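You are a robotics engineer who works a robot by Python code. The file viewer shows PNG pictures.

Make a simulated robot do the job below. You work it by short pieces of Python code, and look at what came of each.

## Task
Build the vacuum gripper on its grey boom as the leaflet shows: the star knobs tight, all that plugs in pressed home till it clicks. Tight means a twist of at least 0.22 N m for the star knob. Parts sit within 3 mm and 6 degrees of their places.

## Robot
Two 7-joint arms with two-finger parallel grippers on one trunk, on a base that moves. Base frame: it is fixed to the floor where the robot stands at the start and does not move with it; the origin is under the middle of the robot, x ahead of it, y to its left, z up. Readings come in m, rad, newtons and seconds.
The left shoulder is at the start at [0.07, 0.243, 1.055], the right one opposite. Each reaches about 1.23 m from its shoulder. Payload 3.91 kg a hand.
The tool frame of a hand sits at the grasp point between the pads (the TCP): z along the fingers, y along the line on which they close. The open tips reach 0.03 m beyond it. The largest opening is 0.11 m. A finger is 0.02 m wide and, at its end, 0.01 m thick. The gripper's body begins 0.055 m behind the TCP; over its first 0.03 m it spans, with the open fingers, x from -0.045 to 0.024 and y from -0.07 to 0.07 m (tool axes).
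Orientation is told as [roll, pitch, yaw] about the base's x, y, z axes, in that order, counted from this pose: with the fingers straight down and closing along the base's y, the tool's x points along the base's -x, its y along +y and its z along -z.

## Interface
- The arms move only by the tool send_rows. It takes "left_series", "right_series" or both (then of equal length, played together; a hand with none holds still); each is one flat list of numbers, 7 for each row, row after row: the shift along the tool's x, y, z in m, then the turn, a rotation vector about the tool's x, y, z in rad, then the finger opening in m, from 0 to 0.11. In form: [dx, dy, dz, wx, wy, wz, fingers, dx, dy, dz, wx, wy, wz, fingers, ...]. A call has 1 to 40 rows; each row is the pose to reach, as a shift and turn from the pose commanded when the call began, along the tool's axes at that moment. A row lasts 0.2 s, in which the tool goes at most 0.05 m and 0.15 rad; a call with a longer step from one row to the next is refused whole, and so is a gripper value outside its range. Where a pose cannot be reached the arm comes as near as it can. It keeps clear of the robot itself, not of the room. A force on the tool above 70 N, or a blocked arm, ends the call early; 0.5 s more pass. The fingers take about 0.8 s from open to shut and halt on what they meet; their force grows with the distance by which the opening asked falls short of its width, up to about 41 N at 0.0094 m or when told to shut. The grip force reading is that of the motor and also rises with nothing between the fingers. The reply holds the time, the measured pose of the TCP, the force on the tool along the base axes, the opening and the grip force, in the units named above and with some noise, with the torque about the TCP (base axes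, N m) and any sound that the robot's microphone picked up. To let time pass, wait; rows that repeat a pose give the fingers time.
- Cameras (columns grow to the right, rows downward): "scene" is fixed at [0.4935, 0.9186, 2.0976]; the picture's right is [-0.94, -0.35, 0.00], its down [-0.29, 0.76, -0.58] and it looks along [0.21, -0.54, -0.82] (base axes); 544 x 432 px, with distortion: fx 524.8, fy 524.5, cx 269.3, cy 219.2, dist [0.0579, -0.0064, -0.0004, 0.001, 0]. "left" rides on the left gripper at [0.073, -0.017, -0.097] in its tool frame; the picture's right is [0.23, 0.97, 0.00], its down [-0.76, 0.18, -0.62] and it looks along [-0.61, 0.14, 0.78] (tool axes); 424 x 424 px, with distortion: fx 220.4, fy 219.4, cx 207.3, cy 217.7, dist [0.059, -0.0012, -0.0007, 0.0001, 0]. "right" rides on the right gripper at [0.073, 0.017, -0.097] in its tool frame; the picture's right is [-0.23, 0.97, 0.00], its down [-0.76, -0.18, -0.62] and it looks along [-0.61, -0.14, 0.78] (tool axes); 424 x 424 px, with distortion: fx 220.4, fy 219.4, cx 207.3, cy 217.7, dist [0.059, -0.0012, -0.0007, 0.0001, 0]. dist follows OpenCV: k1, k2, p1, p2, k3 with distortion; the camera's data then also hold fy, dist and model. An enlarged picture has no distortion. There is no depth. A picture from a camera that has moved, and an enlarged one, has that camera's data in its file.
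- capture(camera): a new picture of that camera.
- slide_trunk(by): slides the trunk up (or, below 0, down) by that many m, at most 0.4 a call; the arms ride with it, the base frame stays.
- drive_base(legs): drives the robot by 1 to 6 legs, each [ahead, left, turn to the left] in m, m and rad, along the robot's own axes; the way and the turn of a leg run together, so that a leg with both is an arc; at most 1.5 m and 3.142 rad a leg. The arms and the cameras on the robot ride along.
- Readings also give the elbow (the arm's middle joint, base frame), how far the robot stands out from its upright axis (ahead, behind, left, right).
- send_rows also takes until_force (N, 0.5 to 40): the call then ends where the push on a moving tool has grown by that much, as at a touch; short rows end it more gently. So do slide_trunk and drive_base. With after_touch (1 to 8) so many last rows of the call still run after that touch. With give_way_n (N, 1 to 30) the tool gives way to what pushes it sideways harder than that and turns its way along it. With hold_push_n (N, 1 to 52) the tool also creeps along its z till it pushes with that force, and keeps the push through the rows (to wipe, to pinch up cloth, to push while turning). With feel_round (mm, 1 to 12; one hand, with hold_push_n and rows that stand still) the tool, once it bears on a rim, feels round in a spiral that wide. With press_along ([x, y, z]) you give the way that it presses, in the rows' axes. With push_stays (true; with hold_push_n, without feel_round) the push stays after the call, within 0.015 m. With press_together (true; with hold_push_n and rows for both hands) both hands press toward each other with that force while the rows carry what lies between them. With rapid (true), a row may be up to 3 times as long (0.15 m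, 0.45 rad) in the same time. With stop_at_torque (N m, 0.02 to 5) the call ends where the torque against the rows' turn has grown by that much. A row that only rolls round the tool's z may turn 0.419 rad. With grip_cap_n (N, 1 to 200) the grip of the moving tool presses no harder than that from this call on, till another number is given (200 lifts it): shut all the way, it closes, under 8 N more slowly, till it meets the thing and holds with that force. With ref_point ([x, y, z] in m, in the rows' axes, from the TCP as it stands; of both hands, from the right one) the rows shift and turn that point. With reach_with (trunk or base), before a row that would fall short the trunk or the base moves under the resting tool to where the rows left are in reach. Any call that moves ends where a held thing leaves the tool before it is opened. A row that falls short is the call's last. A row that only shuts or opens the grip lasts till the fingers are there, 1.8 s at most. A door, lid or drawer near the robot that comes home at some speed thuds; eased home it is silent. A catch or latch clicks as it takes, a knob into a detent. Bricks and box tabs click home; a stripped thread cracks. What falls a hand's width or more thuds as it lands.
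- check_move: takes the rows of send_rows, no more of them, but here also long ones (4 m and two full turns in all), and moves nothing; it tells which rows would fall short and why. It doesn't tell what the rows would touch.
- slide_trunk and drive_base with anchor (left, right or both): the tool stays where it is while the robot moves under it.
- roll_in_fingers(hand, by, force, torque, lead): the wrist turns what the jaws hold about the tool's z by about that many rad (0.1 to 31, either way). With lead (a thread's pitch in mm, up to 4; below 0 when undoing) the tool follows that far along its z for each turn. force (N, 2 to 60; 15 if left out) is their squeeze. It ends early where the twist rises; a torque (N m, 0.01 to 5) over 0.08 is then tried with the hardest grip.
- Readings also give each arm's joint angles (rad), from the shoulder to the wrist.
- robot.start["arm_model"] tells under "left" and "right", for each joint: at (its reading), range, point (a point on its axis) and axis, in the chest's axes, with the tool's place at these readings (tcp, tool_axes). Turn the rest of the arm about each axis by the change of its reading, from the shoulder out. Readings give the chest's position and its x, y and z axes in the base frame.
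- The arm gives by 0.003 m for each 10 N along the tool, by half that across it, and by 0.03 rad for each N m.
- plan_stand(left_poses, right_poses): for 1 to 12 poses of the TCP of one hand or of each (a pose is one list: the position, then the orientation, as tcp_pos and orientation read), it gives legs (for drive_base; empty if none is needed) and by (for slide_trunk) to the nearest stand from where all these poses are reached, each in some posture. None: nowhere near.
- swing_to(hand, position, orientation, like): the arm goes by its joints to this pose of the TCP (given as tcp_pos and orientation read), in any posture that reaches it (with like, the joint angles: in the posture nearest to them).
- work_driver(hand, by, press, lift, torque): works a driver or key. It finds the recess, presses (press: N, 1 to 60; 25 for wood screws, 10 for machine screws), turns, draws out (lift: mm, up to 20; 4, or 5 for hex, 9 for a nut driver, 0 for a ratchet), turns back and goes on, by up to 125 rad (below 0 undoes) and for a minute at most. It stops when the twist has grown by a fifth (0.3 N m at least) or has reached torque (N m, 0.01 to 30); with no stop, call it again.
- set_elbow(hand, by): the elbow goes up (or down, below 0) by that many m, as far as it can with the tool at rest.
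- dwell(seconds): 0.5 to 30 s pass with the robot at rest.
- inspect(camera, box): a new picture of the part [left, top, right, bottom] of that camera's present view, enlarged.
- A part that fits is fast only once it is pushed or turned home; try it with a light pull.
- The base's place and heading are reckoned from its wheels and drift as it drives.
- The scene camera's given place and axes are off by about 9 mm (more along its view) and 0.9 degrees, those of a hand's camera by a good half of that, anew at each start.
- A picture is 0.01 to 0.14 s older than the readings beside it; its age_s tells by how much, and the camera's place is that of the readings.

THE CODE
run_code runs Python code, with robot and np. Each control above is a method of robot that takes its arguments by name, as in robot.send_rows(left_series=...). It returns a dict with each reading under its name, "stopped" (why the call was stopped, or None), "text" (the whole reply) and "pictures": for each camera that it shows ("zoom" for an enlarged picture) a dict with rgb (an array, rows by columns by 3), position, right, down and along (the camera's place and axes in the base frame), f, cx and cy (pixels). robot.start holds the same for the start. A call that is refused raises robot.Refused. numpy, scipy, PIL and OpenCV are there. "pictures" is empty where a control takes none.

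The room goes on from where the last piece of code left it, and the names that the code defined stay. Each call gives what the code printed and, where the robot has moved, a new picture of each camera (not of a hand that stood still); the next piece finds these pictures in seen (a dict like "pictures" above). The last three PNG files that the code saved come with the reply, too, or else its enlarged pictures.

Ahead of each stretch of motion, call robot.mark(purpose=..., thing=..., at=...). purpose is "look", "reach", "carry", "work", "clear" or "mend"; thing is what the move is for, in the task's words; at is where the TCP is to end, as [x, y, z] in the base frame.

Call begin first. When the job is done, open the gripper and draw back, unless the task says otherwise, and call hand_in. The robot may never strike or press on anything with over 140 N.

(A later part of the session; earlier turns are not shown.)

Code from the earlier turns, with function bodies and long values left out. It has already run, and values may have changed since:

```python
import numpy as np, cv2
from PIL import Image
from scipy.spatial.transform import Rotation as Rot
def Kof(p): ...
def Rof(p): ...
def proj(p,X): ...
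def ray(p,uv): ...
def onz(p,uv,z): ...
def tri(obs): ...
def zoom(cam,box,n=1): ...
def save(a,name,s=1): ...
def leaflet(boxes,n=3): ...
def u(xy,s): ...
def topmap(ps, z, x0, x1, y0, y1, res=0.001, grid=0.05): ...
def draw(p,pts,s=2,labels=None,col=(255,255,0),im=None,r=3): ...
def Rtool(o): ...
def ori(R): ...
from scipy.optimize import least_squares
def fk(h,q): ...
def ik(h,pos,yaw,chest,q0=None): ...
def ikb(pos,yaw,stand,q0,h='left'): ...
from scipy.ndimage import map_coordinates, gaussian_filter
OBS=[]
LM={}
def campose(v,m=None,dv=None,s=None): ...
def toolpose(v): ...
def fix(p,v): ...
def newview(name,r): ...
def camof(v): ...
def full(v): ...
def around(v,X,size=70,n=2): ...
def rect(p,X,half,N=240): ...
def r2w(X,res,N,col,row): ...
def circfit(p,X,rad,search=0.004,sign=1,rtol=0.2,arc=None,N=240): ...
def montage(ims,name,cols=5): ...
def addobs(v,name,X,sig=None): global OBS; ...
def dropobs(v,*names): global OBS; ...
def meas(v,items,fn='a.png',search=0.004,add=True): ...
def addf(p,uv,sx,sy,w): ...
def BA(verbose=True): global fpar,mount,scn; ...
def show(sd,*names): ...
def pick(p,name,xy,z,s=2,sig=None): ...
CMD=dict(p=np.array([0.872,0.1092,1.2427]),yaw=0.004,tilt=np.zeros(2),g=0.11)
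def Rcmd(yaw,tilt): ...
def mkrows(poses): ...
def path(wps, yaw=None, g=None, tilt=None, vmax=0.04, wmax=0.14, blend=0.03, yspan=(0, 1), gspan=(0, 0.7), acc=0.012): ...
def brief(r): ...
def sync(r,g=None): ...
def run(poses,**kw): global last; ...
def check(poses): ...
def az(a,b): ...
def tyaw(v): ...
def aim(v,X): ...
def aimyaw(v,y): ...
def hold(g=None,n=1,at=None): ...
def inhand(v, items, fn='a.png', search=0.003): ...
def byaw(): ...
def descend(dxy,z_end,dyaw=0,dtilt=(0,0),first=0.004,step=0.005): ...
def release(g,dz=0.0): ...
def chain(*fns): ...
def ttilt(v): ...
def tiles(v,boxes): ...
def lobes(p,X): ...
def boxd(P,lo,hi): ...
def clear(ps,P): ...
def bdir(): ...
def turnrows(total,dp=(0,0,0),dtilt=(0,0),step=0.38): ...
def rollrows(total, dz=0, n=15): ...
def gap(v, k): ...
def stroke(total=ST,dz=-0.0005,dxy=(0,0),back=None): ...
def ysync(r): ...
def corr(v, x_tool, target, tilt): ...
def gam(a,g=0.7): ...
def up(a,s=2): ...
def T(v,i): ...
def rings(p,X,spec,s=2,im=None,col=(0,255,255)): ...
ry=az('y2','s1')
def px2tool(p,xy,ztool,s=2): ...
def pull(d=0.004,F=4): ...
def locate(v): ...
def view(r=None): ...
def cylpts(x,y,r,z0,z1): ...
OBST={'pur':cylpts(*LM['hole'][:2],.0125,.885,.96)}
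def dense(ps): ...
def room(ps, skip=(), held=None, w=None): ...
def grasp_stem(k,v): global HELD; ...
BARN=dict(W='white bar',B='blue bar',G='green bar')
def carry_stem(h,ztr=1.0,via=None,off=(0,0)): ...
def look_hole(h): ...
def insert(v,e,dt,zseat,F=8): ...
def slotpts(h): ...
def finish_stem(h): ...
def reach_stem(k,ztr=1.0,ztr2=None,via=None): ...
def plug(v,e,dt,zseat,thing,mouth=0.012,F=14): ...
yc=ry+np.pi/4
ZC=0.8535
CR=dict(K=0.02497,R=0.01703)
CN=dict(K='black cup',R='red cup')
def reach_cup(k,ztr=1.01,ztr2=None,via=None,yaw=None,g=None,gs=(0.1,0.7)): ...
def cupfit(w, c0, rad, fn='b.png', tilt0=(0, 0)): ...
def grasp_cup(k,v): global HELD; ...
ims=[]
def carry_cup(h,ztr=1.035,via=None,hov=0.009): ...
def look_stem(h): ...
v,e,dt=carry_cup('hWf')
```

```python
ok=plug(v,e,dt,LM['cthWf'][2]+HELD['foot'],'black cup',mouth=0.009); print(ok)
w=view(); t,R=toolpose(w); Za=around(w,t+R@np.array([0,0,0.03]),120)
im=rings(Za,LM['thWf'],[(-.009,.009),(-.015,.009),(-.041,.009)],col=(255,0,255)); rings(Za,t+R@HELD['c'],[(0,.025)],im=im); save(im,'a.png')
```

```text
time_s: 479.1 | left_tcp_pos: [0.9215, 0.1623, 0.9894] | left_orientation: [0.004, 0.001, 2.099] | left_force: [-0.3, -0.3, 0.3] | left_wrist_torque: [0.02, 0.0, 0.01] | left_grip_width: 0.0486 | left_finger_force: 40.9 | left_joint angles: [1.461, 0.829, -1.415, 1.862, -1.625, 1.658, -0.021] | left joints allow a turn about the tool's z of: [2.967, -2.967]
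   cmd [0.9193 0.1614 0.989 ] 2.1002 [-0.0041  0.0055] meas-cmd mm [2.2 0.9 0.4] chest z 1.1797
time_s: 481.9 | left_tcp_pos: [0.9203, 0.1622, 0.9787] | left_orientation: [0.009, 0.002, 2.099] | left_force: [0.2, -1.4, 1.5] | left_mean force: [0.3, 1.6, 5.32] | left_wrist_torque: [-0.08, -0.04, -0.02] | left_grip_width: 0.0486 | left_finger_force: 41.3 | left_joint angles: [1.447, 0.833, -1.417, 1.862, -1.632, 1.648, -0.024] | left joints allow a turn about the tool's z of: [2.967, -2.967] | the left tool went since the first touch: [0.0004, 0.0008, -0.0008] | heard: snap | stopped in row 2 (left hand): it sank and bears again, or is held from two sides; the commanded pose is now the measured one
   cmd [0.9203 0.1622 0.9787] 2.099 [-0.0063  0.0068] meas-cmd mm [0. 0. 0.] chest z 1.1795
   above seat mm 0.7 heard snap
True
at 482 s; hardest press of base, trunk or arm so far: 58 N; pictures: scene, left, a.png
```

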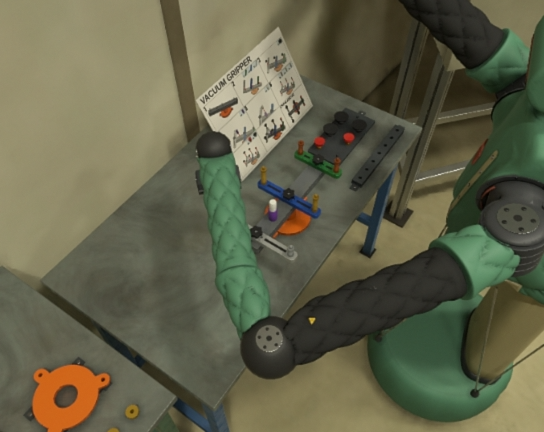

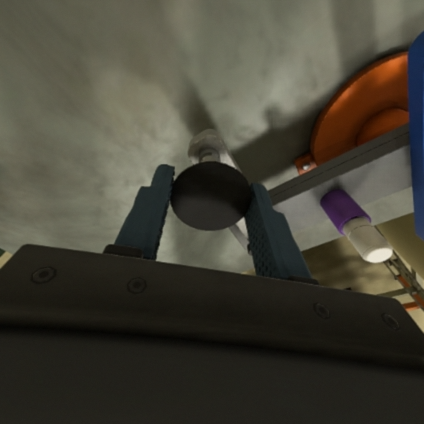

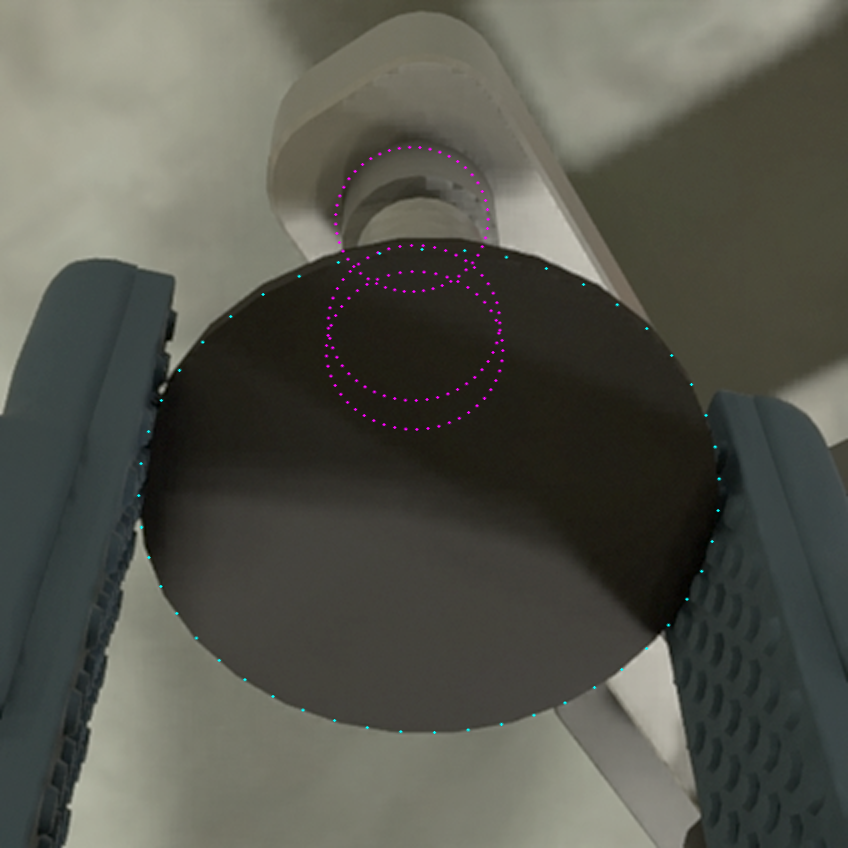

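```python
def finish_cup(h):
    k=HELD['k']; at=[float(x) for x in CMD['p']]
    robot.mark(purpose='work',thing='light pull on the '+CN[k[0]],at=at)
    r=pull(d=0.005); assert r['stopped']
    robot.mark(purpose='clear',thing=CN[k[0]],at=at)
    r=run(release(2*CR[k[0]]+0.016)); ztop=LM['ct'+h][2]+0.030
    OBST['cup'+h]=np.r_[cylpts(*LM[h][:2],CR[k[0]],ztop-0.01,ztop),cylpts(*LM[h][:2],0.01,ztop-0.01,ztop)]; LM['cup'+h]=np.r_[LM[h][:2],ztop]
finish_cup('hWf')
v=reach_cup('K3',1.025,1.015)
```

```text
time_s: 483.0 | left_tcp_pos: [0.9202, 0.1623, 0.9787] | left_orientation: [0.007, 0.004, 2.099] | left_force: [1.1, -2.6, -2.4] | left_wrist_torque: [-0.09, -0.06, 0.01] | left_grip_width: 0.0486 | left_finger_force: 41.1 | left_joint angles: [1.447, 0.833, -1.415, 1.864, -1.634, 1.646, -0.023] | left joints allow a turn about the tool's z of: [2.967, -2.967] | stopped in row 3 (left hand): the force on the tool changed by as much as was asked; the commanded pose now lies on the row's line, as far along as the tool got
   cmd [0.9202 0.1623 0.9787] 2.099 [-0.007  0.004] meas-cmd mm [0. 0. 0.] chest z 1.1798
   rose mm 0.0
time_s: 484.2 | left_tcp_pos: [0.9202, 0.1624, 0.9788] | left_orientation: [0.009, 0.002, 2.099] | left_force: [0.4, -0.1, 0.3] | left_mean force: [0.01, -0.46, -0.37] | left_wrist_torque: [0.01, 0.0, -0.06] | left_grip_width: 0.0654 | left_finger_force: 0.1 | left_joint angles: [1.447, 0.831, -1.415, 1.862, -1.632, 1.648, -0.024] | left joints allow a turn about the tool's z of: [2.967, -2.967]
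   cmd [0.9202 0.1623 0.9787] 2.099 [-0.007  0.004] meas-cmd mm [0.  0.1 0.1] chest z 1.1797
21
   room mm {'K1': 18, 'K3': 14, 'thBf': 21, 'cuphWf': 8}
time_s: 489.4 | left_tcp_pos: [0.7465, -0.3288, 0.8778] | left_orientation: [0.0, -0.002, 2.101] | left_force: [-1.0, -0.3, 0.3] | left_wrist_torque: [0.02, -0.02, -0.01] | left_grip_width: 0.0654 | left_finger_force: 0.1 | left_joint angles: [1.377, 0.033, -1.587, 1.73, -1.775, 1.578, 0.651] | left joints allow a turn about the tool's z of: [3.665, -2.443]
   cmd [ 0.7466 -0.3287  0.8795] 2.1002 [-0.001  0.001] meas-cmd mm [-0.1 -0.1 -1.7] chest z 1.1824
V69 K3 [ 0.7465 -0.329   0.8384] r 25.02 shift [-0.1  -0.25]
   located V69 [ 0.11  0.22  0.04  0.04 -0.02 -0.  ]
at 489 s; hardest press of base, trunk or arm so far: 58 N; pictures: scene, left, c.png
```

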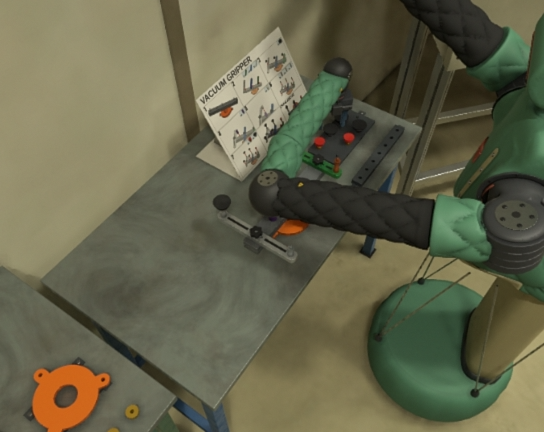

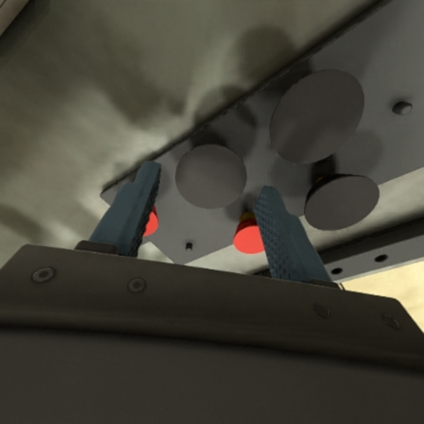

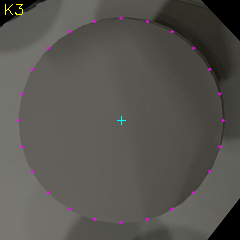

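```python
p=around('S',LM['cuphWf']-[0,0,.025],40); s1=rings(p,LM['cuphWf'],[(0,.025),(-.03,.009)],s=2)
grasp_cup('K3',v)
b1=np.array(Image.open('b.png'))
v,e,dt=carry_cup('hWn')
montage([s1,b1],'b.png')
```

```text
time_s: 491.6 | left_tcp_pos: [0.7475, -0.3282, 0.8548] | left_orientation: [0.001, -0.007, 2.098] | left_force: [-1.7, 0.7, 1.9] | left_wrist_torque: [0.0, 0.04, -0.01] | left_grip_width: 0.0483 | left_finger_force: 40.5 | left_joint angles: [1.356, 0.031, -1.609, 1.714, -1.794, 1.559, 0.642] | left joints allow a turn about the tool's z of: [3.665, -2.618]
   cmd [ 0.7464 -0.3288  0.8548] 2.1002 [-0.0015  0.0005] meas-cmd mm [1.1 0.6 0. ] chest z 1.1825
  expected [ 0.14  0.49 15.82] lean [0.0023 0.0065] tilt [0.0045 0.0053]
  cup in tool [ 0.52 -0.18 15.57] lean [-0.0142 -0.0268] res mm 0.04
23
   room mm {'K1': 10, 'R1': 18, 'R2': 18, 'thWn': 9, 'thBn': 18}
time_s: 497.3 | left_tcp_pos: [0.7017, 0.2199, 0.9962] | left_orientation: [0.001, -0.006, 2.1] | left_force: [-0.9, 0.2, -0.2] | left_wrist_torque: [-0.02, -0.01, 0.0] | left_grip_width: 0.0483 | left_finger_force: 40.7 | left_joint angles: [1.374, 1.145, -1.335, 2.365, -1.593, 1.67, 0.166] | left joints allow a turn about the tool's z of: [3.142, -2.793]
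   cmd [0.7013 0.2214 0.9962] 2.1002 [-0.0015  0.0005] meas-cmd mm [ 0.4 -1.5  0. ] chest z 1.1834
V71 cthWn [0.7018 0.2209 0.9326] r 9.00 shift [ 0.18 -0.21]
   located V71 [-0.13  0.16  0.1   0.04  0.03  0.  ]
  cup in tool [ 0.19 -0.15 16.12] lean [-0.0173 -0.0312] res mm 0.054
corr mm [ -0.44   0.88 -39.09] dtilt [0.0006 0.001 ]
at 497 s; hardest press of base, trunk or arm so far: 58 N; pictures: scene, left, c.png, a.png
```

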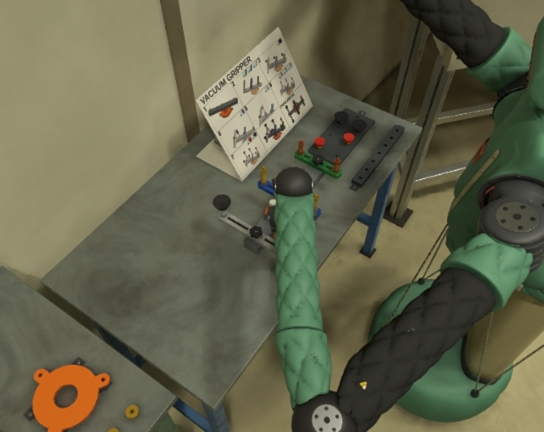

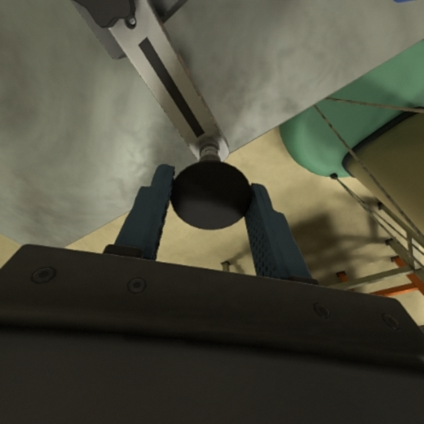

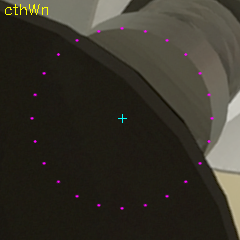

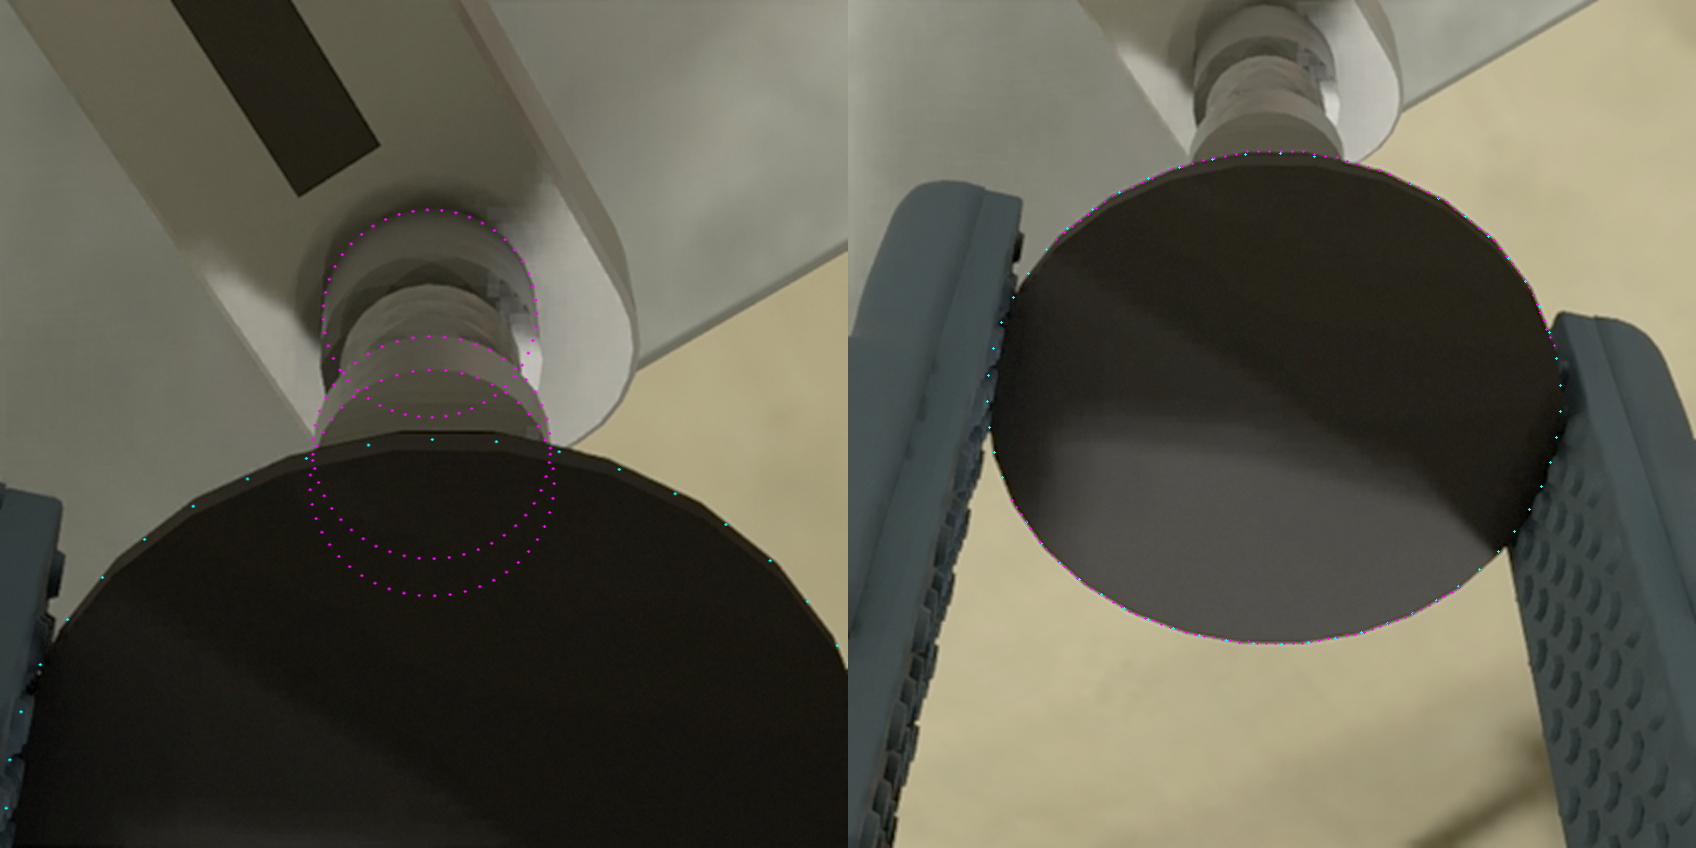

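```python
def cupfit2(w,c0,rad,lean,fn='b.png',lip=0.003):
    # outline only: far side is the top edge, near side the lip's lower edge; lean fixed, then freed for a check
    t,R=toolpose(w); p=around(w,t+R@np.array(c0),int(2.7*rad/0.135*220)+12,3)
    g=gaussian_filter(np.log(p['rgb'].astype(float)+12),(1.2,1.2,0))
    a=np.radians(np.r_[np.arange(-66,43,2),np.arange(112,225,2)]); dz=np.where(np.cos(a)>0,lip,0); x=np.r_[c0,lean]
    def ring(x,a,r=rad,dz=0): return t+(np.array(x[:3])+np.c_[r*np.cos(a),r*np.sin(a),0*a+dz]@Rot.from_rotvec([x[3],x[4],0]).as_matrix().T)@R.T
    for wd in (0.0016,0.0007,0.0004):
        dr=np.linspace(-wd,wd,61); uv=np.array([proj(p,ring(x,a,rad+d,dz)) for d in dr])
        pr=np.stack([map_coordinates(g[...,k],[uv[...,1],uv[...,0]],order=1) for k in range(3)],-1)
        G=np.linalg.norm(np.gradient(pr,axis=0),axis=-1); k=G.argmax(0); E=uv[k,np.arange(len(a))]; wt=np.sqrt(np.minimum(G.max(0)/np.median(G.max(0)),1))
        rays=ray(p,E)@R; o=R.T@(p['position']-t)
        def f(x,sl=1e-4):
            n=Rot.from_rotvec([x[3],x[4],0]).as_matrix()[:,2]; cc=x[:3]+dz[:,None]*n; s=((cc-o)@n)/(rays@n); P=o+rays*s[:,None]
            return np.r_[wt*(np.linalg.norm(P-cc,axis=1)-rad)/0.00015,(x[3]-lean[0])/1e-4,(x[4]-lean[1])/sl,(x[2]-c0[2])/0.0005]
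        x=least_squares(f,x,loss='soft_l1',x_scale=1e-3).x
    xf=least_squares(lambda x:f(x,0.1),x,loss='soft_l1',x_scale=1e-3).x
    im=up(gam(p['rgb'],0.6))
    for q in proj(p,ring(x,np.linspace(0,6.283,60))): cv2.circle(im,tuple(((q+.5)*2-.5).round().astype(int).tolist()),1,(0,255,255),-1)
    for q in E: cv2.circle(im,tuple(((q+.5)*2-.5).round().astype(int).tolist()),1,(255,0,255),-1)
    save(im,fn); print('  cup in tool',np.round(x[:3]*1e3,2),'free lean',np.round(xf[4],4),'vs',np.round(lean[1],4),'res mm',np.round(np.median(np.abs(f(x)[:-3]))*0.15,3)); return x
def look_stem(h,v=None):
    k=HELD['k']
    if v is None:
        v=view(); cam=full(v)['position']-LM['t'+h]; a0=np.arctan2(cam[1],cam[0])
        meas(v,[('ct'+h,.009,dict(rtol=0,arc=(a0,0.95),sign=0))],'c.png',search=0.002)
        locate(v); OBS[:]=[o for o in OBS if not(o[0]==v and o[1]=='ct'+h)]
    x=cupfit2(v,HELD['c'],CR[k[0]],HELD['l0']); HELD['c']=x[:3]; HELD['foot']=x[2]+0.030; t,R=toolpose(v)
    e,dt=corr(v,HELD['c'],LM['t'+h],HELD['tilt'])
    Za=around(v,LM['t'+h]-[0,0,0.02],80)
    im=rings(Za,LM['t'+h],[(-.009,.009),(-.015,.009),(0.9006-LM['t'+h][2],.009)],col=(255,0,255)); rings(Za,t+R@HELD['c'],[(0,CR[k[0]])],im=im); 
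    montage([im,np.array(Image.open('b.png'))],'a.png')
    return v,e,dt
v,e,dt=look_stem('hWn',v)
save(s1,'b.png')
```

```text
cup in tool [-0.69  0.23 16.24] free lean 0.0106 vs 0.0065 res mm 0.081
corr mm [  0.53   0.05 -38.43] dtilt [0.0006 0.001 ]
at 497 s; hardest press of base, trunk or arm so far: 58 N; pictures: a.png, b.png
```

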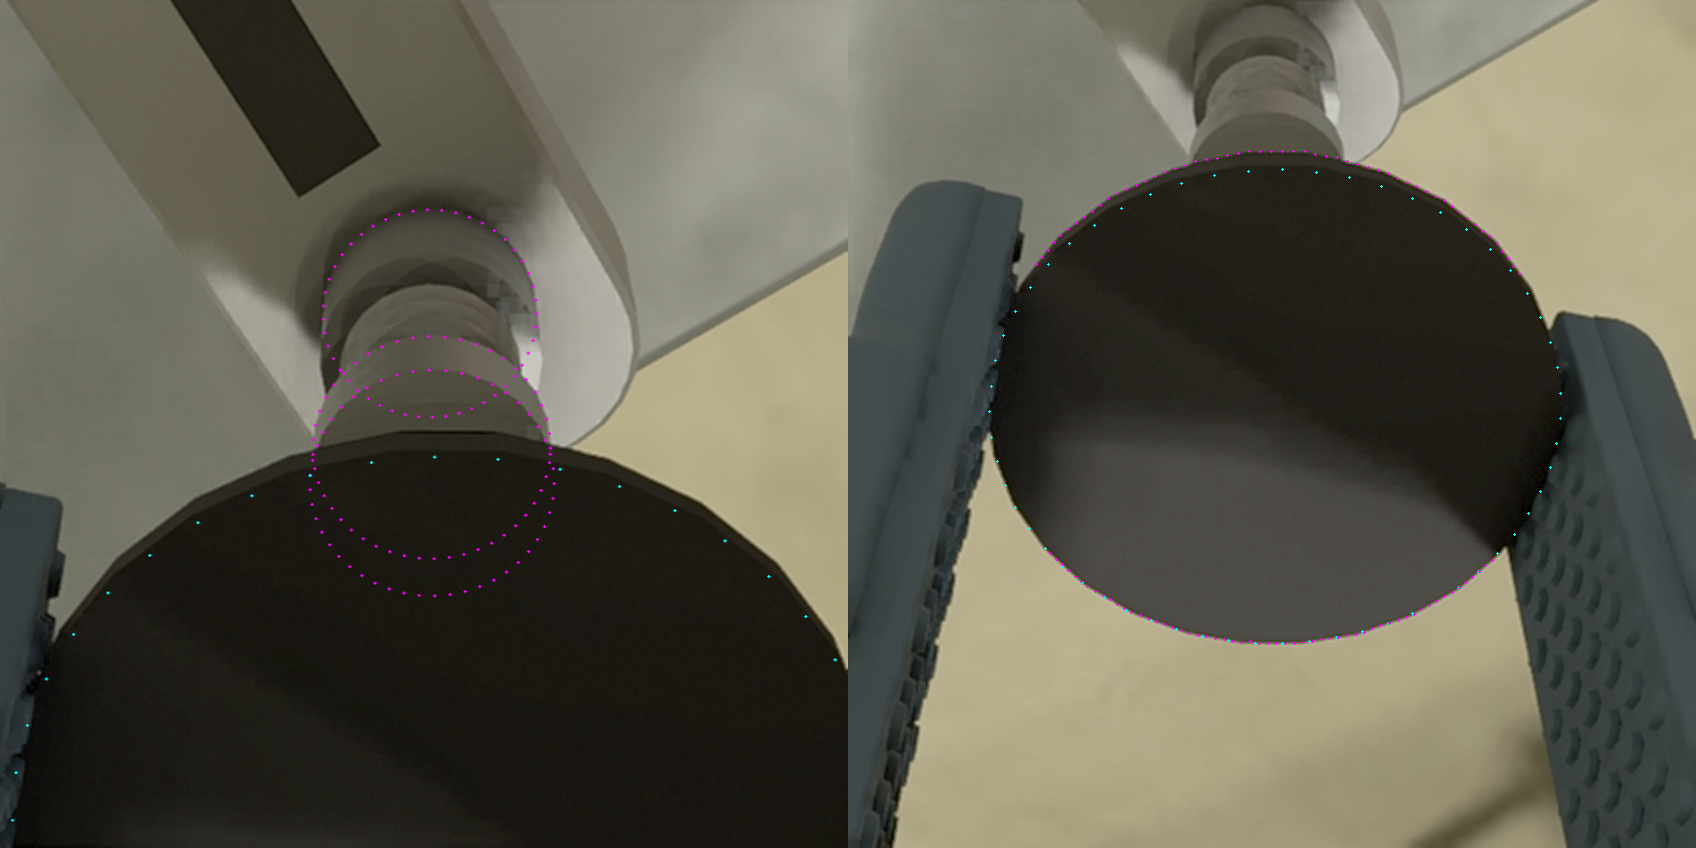

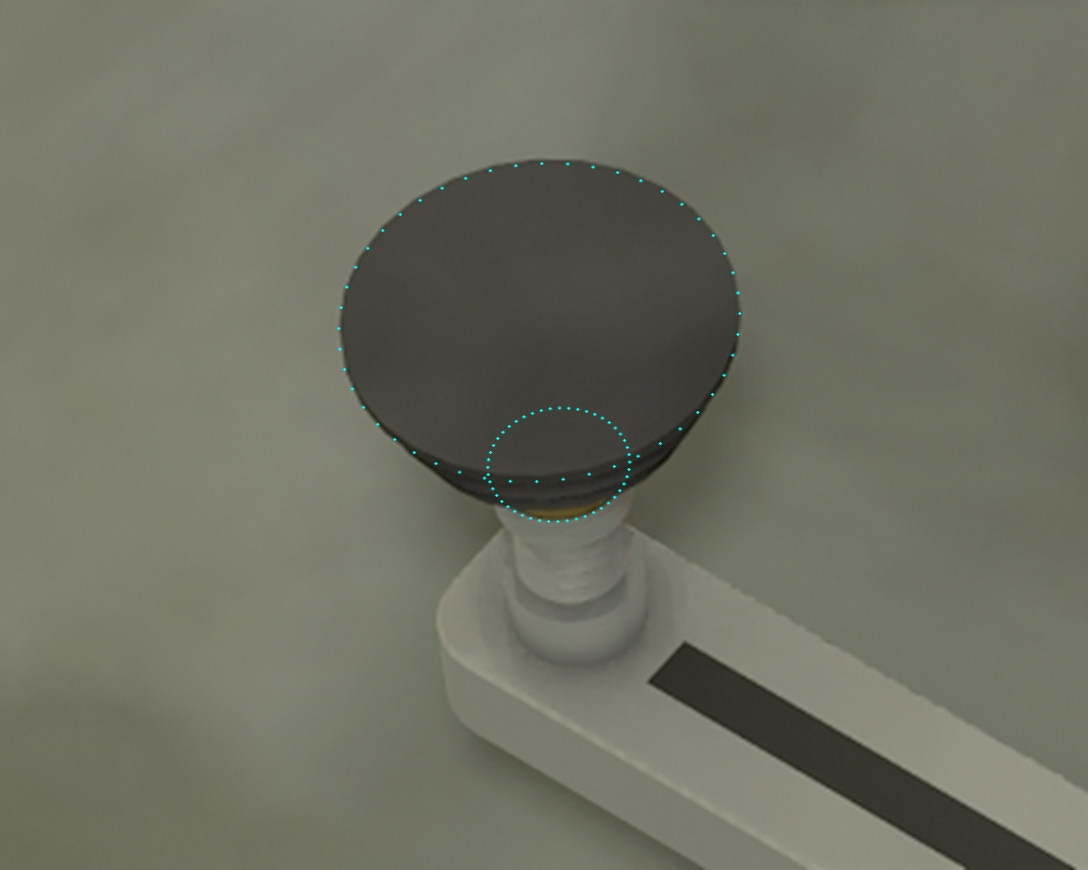

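```python
cupfit2.__defaults__=('b.png',0.002)
v,e,dt=look_stem('hWn',v)
ok=plug(v,e,dt,LM['cthWn'][2]+HELD['foot']+0.0005,'black cup',mouth=0.009); assert ok
finish_cup('hWn')
v=reach_cup('K1',1.025,1.015)
```

```text
cup in tool [ 0.02  0.04 15.49] free lean -0.0012 vs 0.0065 res mm 0.085
corr mm [  0.01   0.56 -39.17] dtilt [0.0006 0.001 ]
time_s: 498.0 | left_tcp_pos: [0.7021, 0.2224, 0.9892] | left_orientation: [0.001, -0.006, 2.1] | left_force: [0.5, -0.6, 0.0] | left_wrist_torque: [-0.01, -0.01, 0.01] | left_grip_width: 0.0483 | left_finger_force: 40.9 | left_joint angles: [1.365, 1.147, -1.34, 2.365, -1.606, 1.663, 0.162] | left joints allow a turn about the tool's z of: [3.142, -2.793]
   cmd [0.7013 0.2219 0.989 ] 2.1002 [-0.001   0.0015] meas-cmd mm [0.8 0.5 0.2] chest z 1.1834
time_s: 500.6 | left_tcp_pos: [0.701, 0.2214, 0.9796] | left_orientation: [-0.008, -0.003, 2.1] | left_force: [-0.7, -0.9, 1.0] | left_mean force: [0.31, -0.53, 4.79] | left_wrist_torque: [-0.03, 0.01, -0.02] | left_grip_width: 0.0483 | left_finger_force: 41.1 | left_joint angles: [1.346, 1.147, -1.346, 2.37, -1.637, 1.653, 0.164] | left joints allow a turn about the tool's z of: [3.142, -2.793] | the left tool went since the first touch: [-0.0004, -0.0006, -0.0008] | heard: snap | stopped in row 2 (left hand): it sank and bears again, or is held from two sides; the commanded pose is now the measured one
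   cmd [0.701  0.2214 0.9796] 2.1 [ 0.0066 -0.0054] meas-cmd mm [0. 0. 0.] chest z 1.1832
   above seat mm 1.0 heard snap
time_s: 501.7 | left_tcp_pos: [0.7009, 0.2214, 0.9796] | left_orientation: [-0.008, -0.001, 2.1] | left_force: [-0.1, -1.3, -1.8] | left_wrist_torque: [0.01, 0.02, 0.0] | left_grip_width: 0.0483 | left_finger_force: 41.2 | left_joint angles: [1.346, 1.147, -1.344, 2.37, -1.637, 1.651, 0.164] | left joints allow a turn about the tool's z of: [3.142, -2.793] | stopped in row 3 (left hand): the force on the tool changed by as much as was asked; the commanded pose now lies on the row's line, as far along as the tool got
   cmd [0.7009 0.2214 0.9796] 2.1 [ 0.0049 -0.0064] meas-cmd mm [0. 0. 0.] chest z 1.1834
   rose mm 0.0
time_s: 502.4 | left_tcp_pos: [0.7012, 0.2216, 0.9791] | left_orientation: [-0.006, -0.001, 2.1] | left_force: [-0.3, 0.6, 0.6] | left_mean force: [-0.3, -0.78, -0.62] | left_wrist_torque: [-0.02, 0.02, -0.01] | left_grip_width: 0.0653 | left_finger_force: 0.1 | left_joint angles: [1.346, 1.148, -1.344, 2.368, -1.635, 1.651, 0.162] | left joints allow a turn about the tool's z of: [3.142, -2.793]
   cmd [0.7009 0.2214 0.9796] 2.1 [ 0.0049 -0.0064] meas-cmd mm [ 0.3  0.2 -0.5] chest z 1.1834
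23
   room mm {'K1': 14, 'K2': 19, 'thBn': 21, 'cuphWn': 8}
time_s: 507.9 | left_tcp_pos: [0.7296, -0.3946, 0.876] | left_orientation: [-0.005, -0.001, 2.101] | left_force: [-0.5, 0.1, 0.2] | left_wrist_torque: [0.01, 0.05, -0.05] | left_grip_width: 0.0653 | left_finger_force: 0.0 | left_joint angles: [1.356, -0.091, -1.581, 1.623, -1.796, 1.593, 0.67] | left joints allow a turn about the tool's z of: [3.665, -2.443]
   cmd [ 0.7288 -0.3962  0.8795] 2.1002 [-0.001  0.001] meas-cmd mm [ 0.8  1.6 -3.5] chest z 1.187
V72 K1 [ 0.7287 -0.3963  0.8384] r 24.97 shift [-0.14 -0.09]
   located V72 [ 0.13  0.09 -0.02  0.01 -0.02  0.  ]
at 508 s; hardest press of base, trunk or arm so far: 58 N; pictures: scene, left, b.png, a.png, c.png
```

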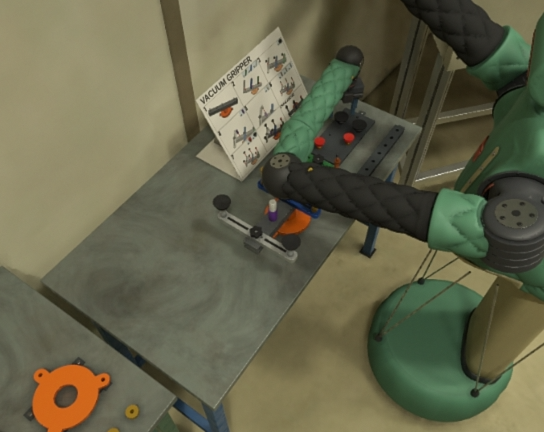

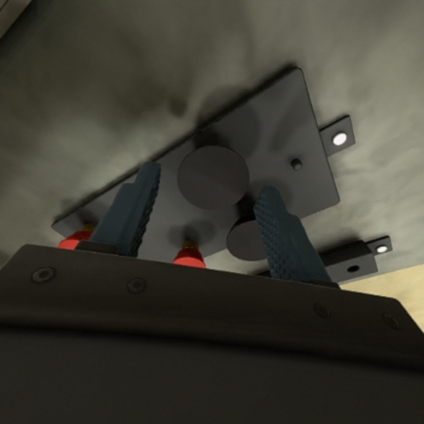

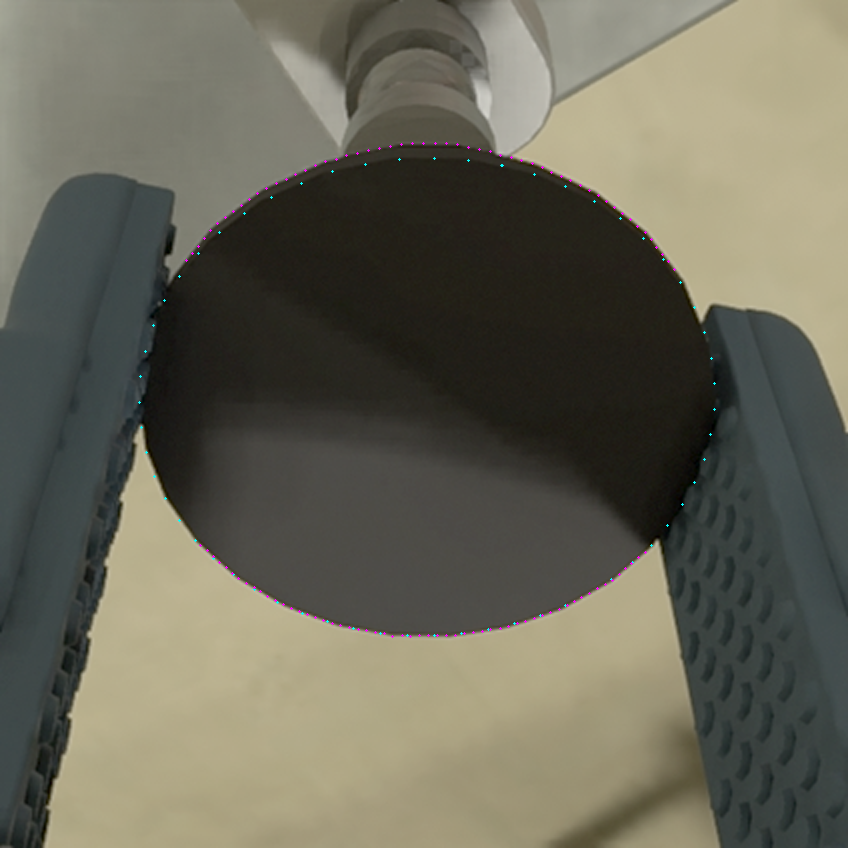

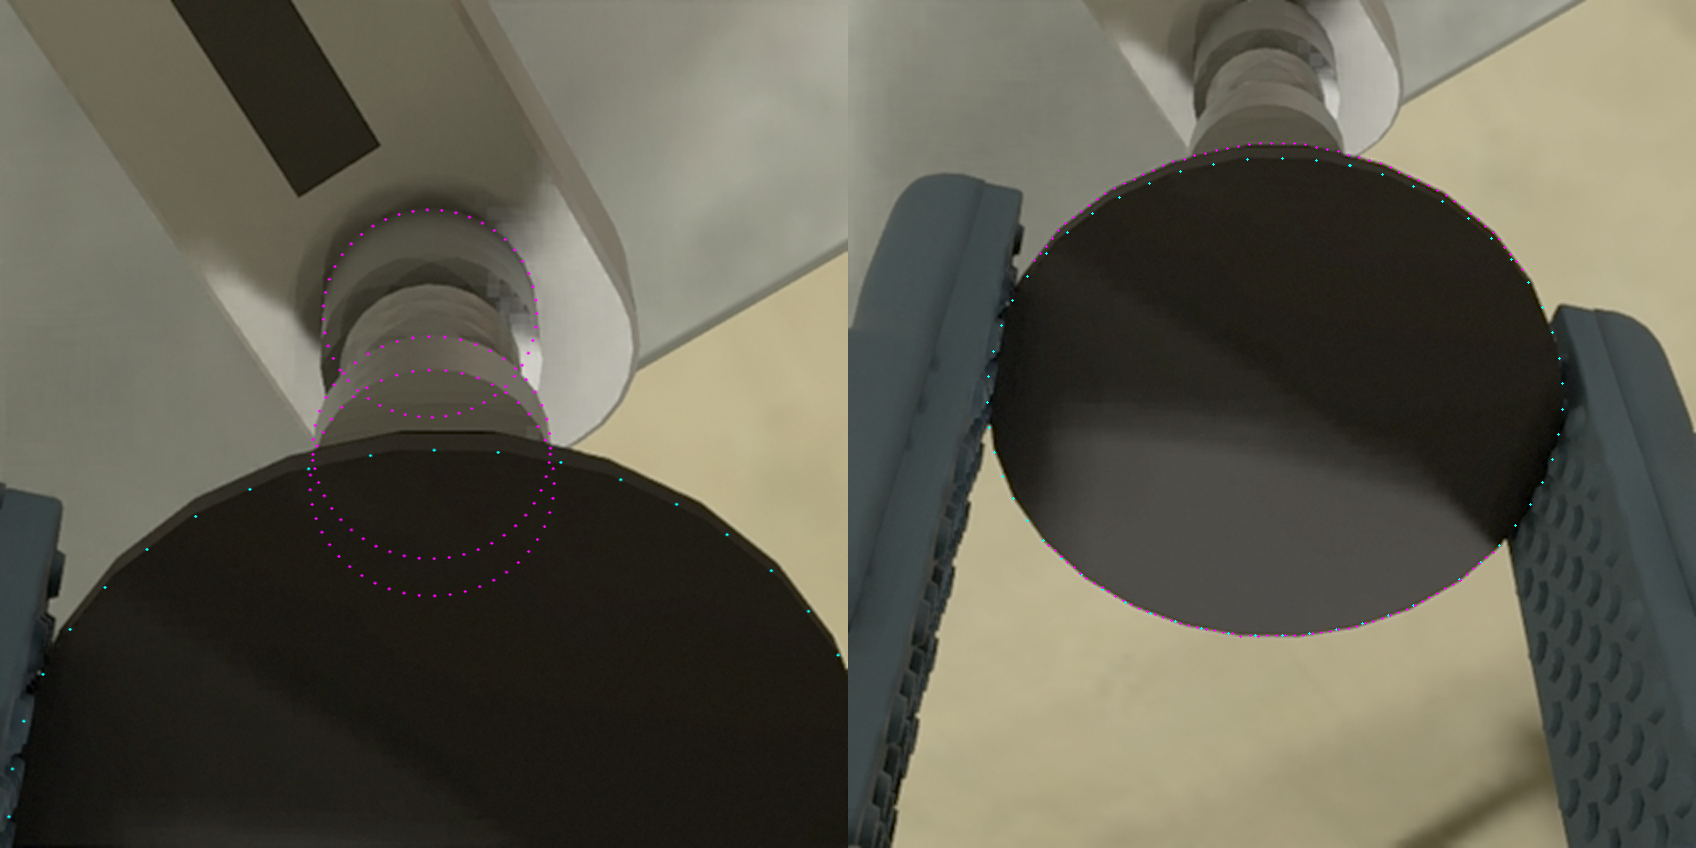

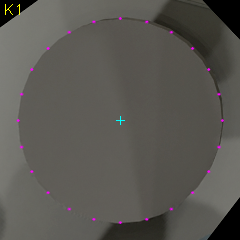

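```python
grasp_cup('K1',v)
v,e,dt=carry_cup('hBf',ztr=1.045)
```

```text
time_s: 510.1 | left_tcp_pos: [0.7292, -0.3967, 0.8552] | left_orientation: [0.004, -0.005, 2.1] | left_force: [-1.3, -0.9, 2.2] | left_wrist_torque: [0.01, 0.04, 0.0] | left_grip_width: 0.0484 | left_finger_force: 40.6 | left_joint angles: [1.335, -0.093, -1.602, 1.609, -1.812, 1.569, 0.66] | left joints allow a turn about the tool's z of: [3.665, -2.618]
   cmd [ 0.7279 -0.3975  0.8569] 2.1002 [-0.0041  0.0035] meas-cmd mm [ 1.3  0.8 -1.7] chest z 1.187
  expected [-0.71 -0.13 15.94] lean [0.0027 0.0043] tilt [0.0024 0.0045]
  cup in tool [ 0.28 -0.21 16.06] lean [-0.0049 -0.0248] res mm 0.046
20
   room mm {'K2': 9, 'thBf': 9}
time_s: 514.5 | left_tcp_pos: [0.8556, 0.0149, 1.0263] | left_orientation: [0.002, -0.003, 2.1] | left_force: [-0.3, 0.4, -0.4] | left_wrist_torque: [0.0, -0.02, -0.01] | left_grip_width: 0.0484 | left_finger_force: 41.4 | left_joint angles: [1.496, 0.637, -1.415, 1.963, -1.593, 1.693, 0.276] | left joints allow a turn about the tool's z of: [3.142, -2.618]
   cmd [0.8548 0.015  1.0267] 2.1002 [-0.0041  0.0035] meas-cmd mm [ 0.8 -0.1 -0.4] chest z 1.1902
V74 cthBf [0.855  0.0142 0.9626] r 9.00 shift [ 0.01 -0.67]
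   located V74 [ 0.05  0.55  0.17  0.14 -0.01 -0.  ]
  cup in tool [-0.54  0.18 16.52] free lean -0.0108 vs 0.0043 res mm 0.082
corr mm [ -0.19  -0.55 -37.93] dtilt [0.0019 0.0021]
at 515 s; hardest press of base, trunk or arm so far: 58 N; pictures: scene, left, c.png, b.png, a.png
```

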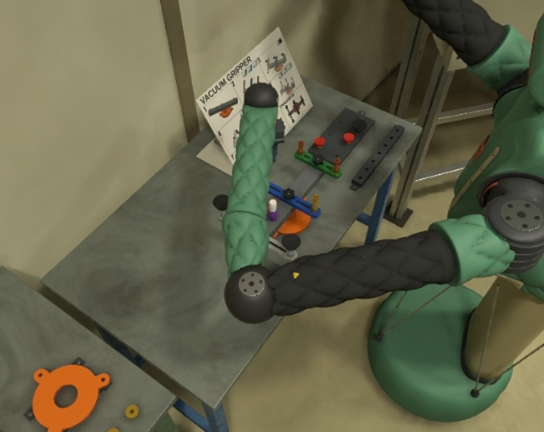

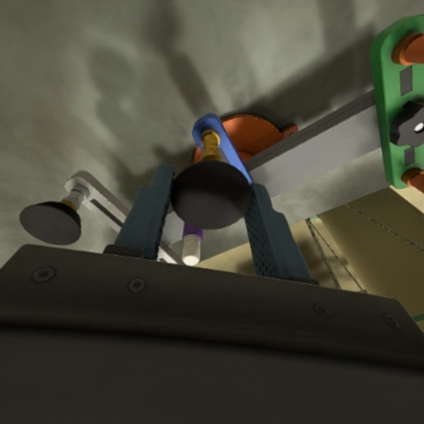

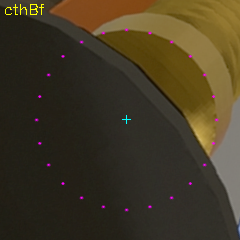

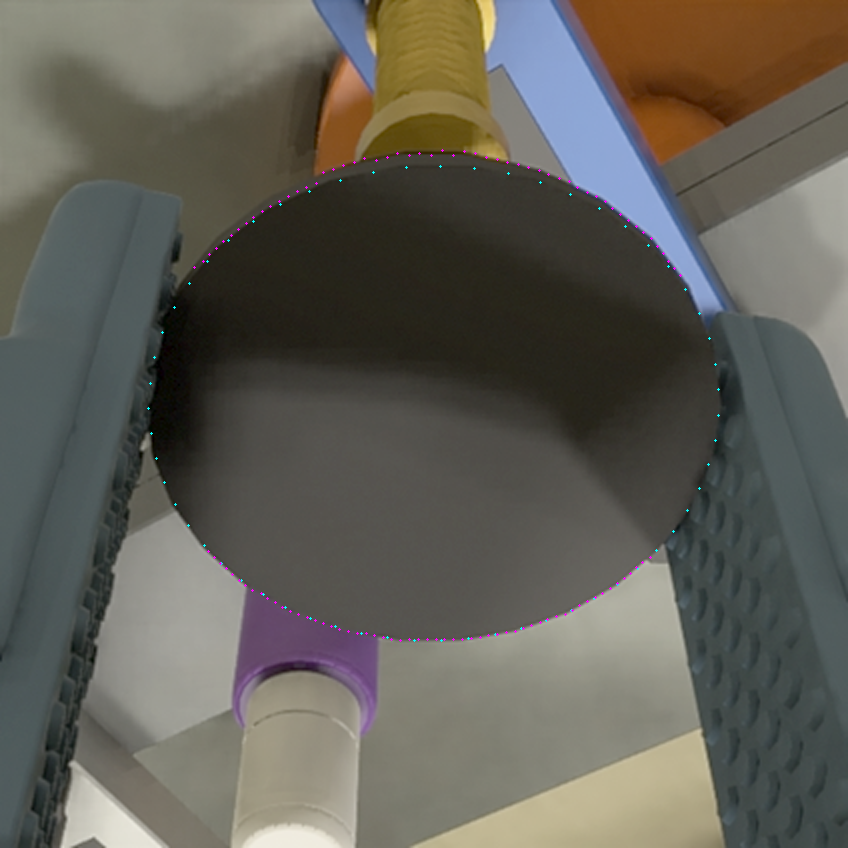

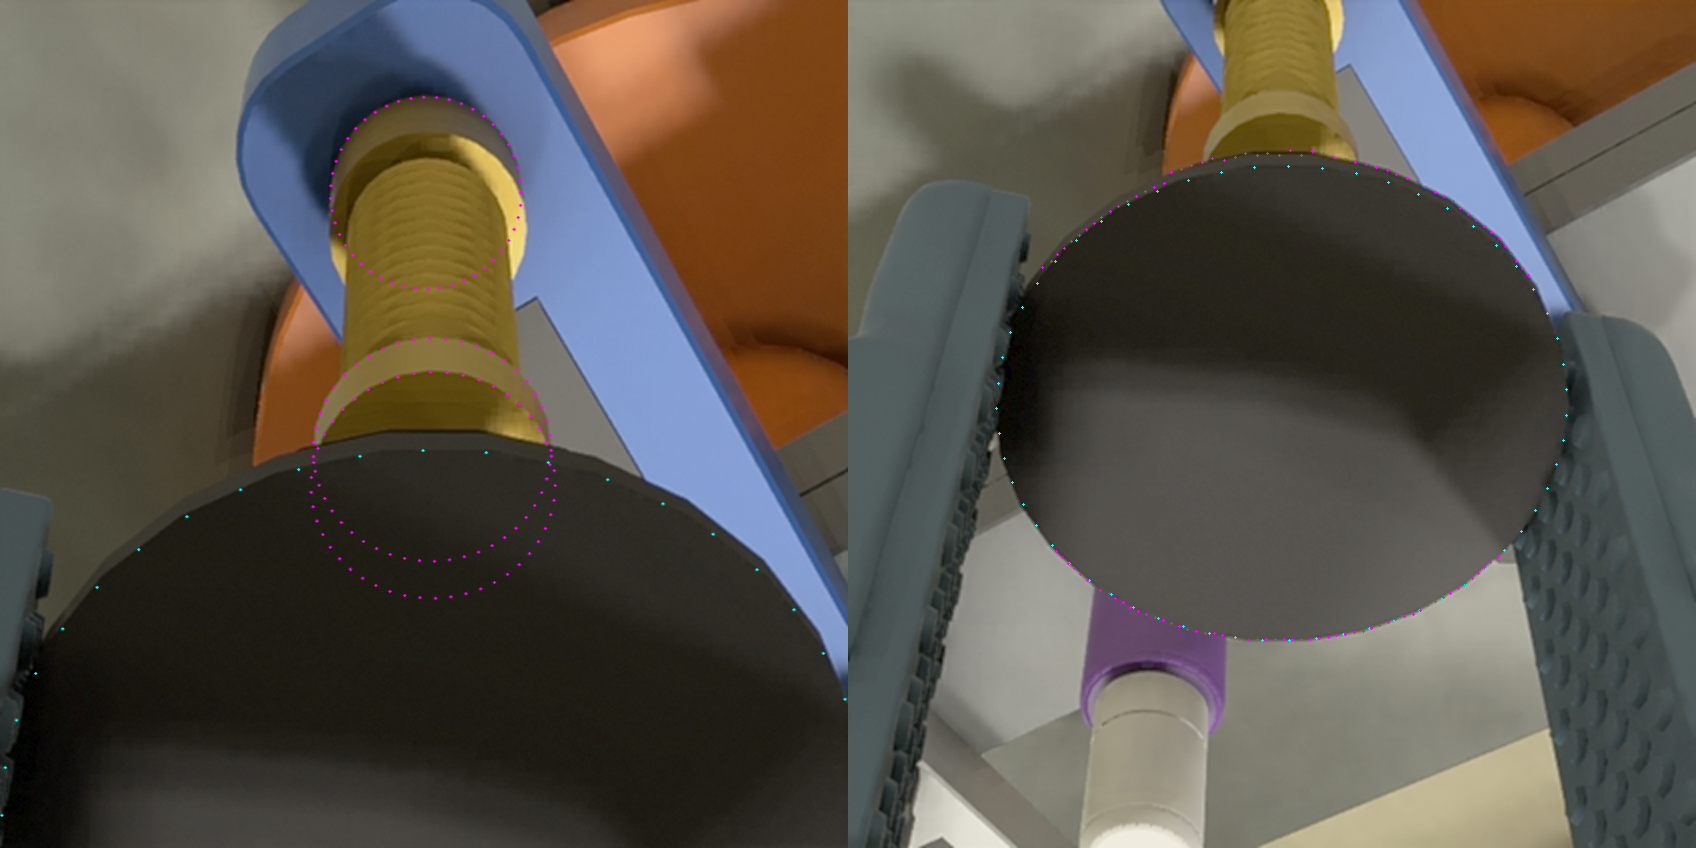

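```python
ok=plug(v,e,dt,LM['cthBf'][2]+HELD['foot']+0.0008,'black cup',mouth=0.009); assert ok
finish_cup('hBf')
v=reach_cup('K2',1.055,1.0)
```

```text
time_s: 515.2 | left_tcp_pos: [0.8557, 0.0147, 1.0204] | left_orientation: [0.0, -0.003, 2.1] | left_force: [0.8, 0.0, -1.3] | left_wrist_torque: [-0.02, -0.01, 0.02] | left_grip_width: 0.0484 | left_finger_force: 41.3 | left_joint angles: [1.491, 0.637, -1.419, 1.965, -1.6, 1.689, 0.276] | left joints allow a turn about the tool's z of: [3.142, -2.793]
   cmd [0.8546 0.0145 1.021 ] 2.1002 [-0.0023  0.0056] meas-cmd mm [ 1.1  0.2 -0.6] chest z 1.1902
time_s: 517.7 | left_tcp_pos: [0.8549, 0.0145, 1.0104] | left_orientation: [0.005, -0.004, 2.1] | left_force: [-2.5, -0.5, 1.7] | left_mean force: [-0.06, 0.93, 5.7] | left_wrist_torque: [-0.03, 0.06, -0.01] | left_grip_width: 0.0484 | left_finger_force: 41.7 | left_joint angles: [1.477, 0.637, -1.426, 1.962, -1.609, 1.682, 0.272] | left joints allow a turn about the tool's z of: [3.142, -2.793] | the left tool went since the first touch: [0.0004, 0.0004, -0.0008] | heard: snap | stopped in row 2 (left hand): it sank and bears again, or is held from two sides; the commanded pose is now the measured one
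   cmd [0.8549 0.0145 1.0104] 2.1 [0.0009 0.0063] meas-cmd mm [0. 0. 0.] chest z 1.1901
   above seat mm 0.5 heard snap
time_s: 518.9 | left_tcp_pos: [0.8546, 0.0144, 1.0104] | left_orientation: [0.001, -0.007, 2.1] | left_force: [0.2, 0.9, -3.0] | left_wrist_torque: [0.04, -0.02, 0.05] | left_grip_width: 0.0484 | left_finger_force: 40.7 | left_joint angles: [1.477, 0.637, -1.426, 1.965, -1.613, 1.682, 0.276] | left joints allow a turn about the tool's z of: [3.142, -2.793] | stopped in row 3 (left hand): the force on the tool changed by as much as was asked; the commanded pose now lies on the row's line, as far along as the tool got
   cmd [0.8546 0.0144 1.0104] 2.1 [0.0055 0.0044] meas-cmd mm [0. 0. 0.] chest z 1.1899
   rose mm 0.0
time_s: 519.7 | left_tcp_pos: [0.8548, 0.0142, 1.0105] | left_orientation: [0.003, -0.007, 2.1] | left_force: [-0.1, 0.4, -0.1] | left_mean force: [0.3, 0.2, -0.62] | left_wrist_torque: [0.01, 0.0, -0.02] | left_grip_width: 0.0657 | left_finger_force: 0.1 | left_joint angles: [1.478, 0.637, -1.426, 1.963, -1.611, 1.684, 0.276] | left joints allow a turn about the tool's z of: [3.142, -2.793]
   cmd [0.8546 0.0144 1.0104] 2.1 [0.0055 0.0044] meas-cmd mm [ 0.2 -0.2  0.1] chest z 1.1899
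19
   room mm {'K2': 14, 'cuphBf': 7}
time_s: 523.7 | left_tcp_pos: [0.6615, -0.3776, 0.8802] | left_orientation: [0.004, 0.0, 2.101] | left_force: [-0.2, 0.2, 0.5] | left_wrist_torque: [-0.02, 0.04, 0.03] | left_grip_width: 0.0657 | left_finger_force: 0.1 | left_joint angles: [1.382, -0.075, -1.632, 1.775, -1.772, 1.559, 0.813] | left joints allow a turn about the tool's z of: [3.665, -2.269]
   cmd [ 0.6612 -0.3784  0.8795] 2.1002 [-0.001  0.001] meas-cmd mm [0.3 0.8 0.7] chest z 1.1894
V75 K2 [ 0.661  -0.3784  0.8384] r 24.89 shift [-0.26  0.07]
   located V75 [ 0.21 -0.03 -0.09 -0.   -0.03  0.  ]
at 524 s; hardest press of base, trunk or arm so far: 58 N; pictures: scene, left, c.png
```

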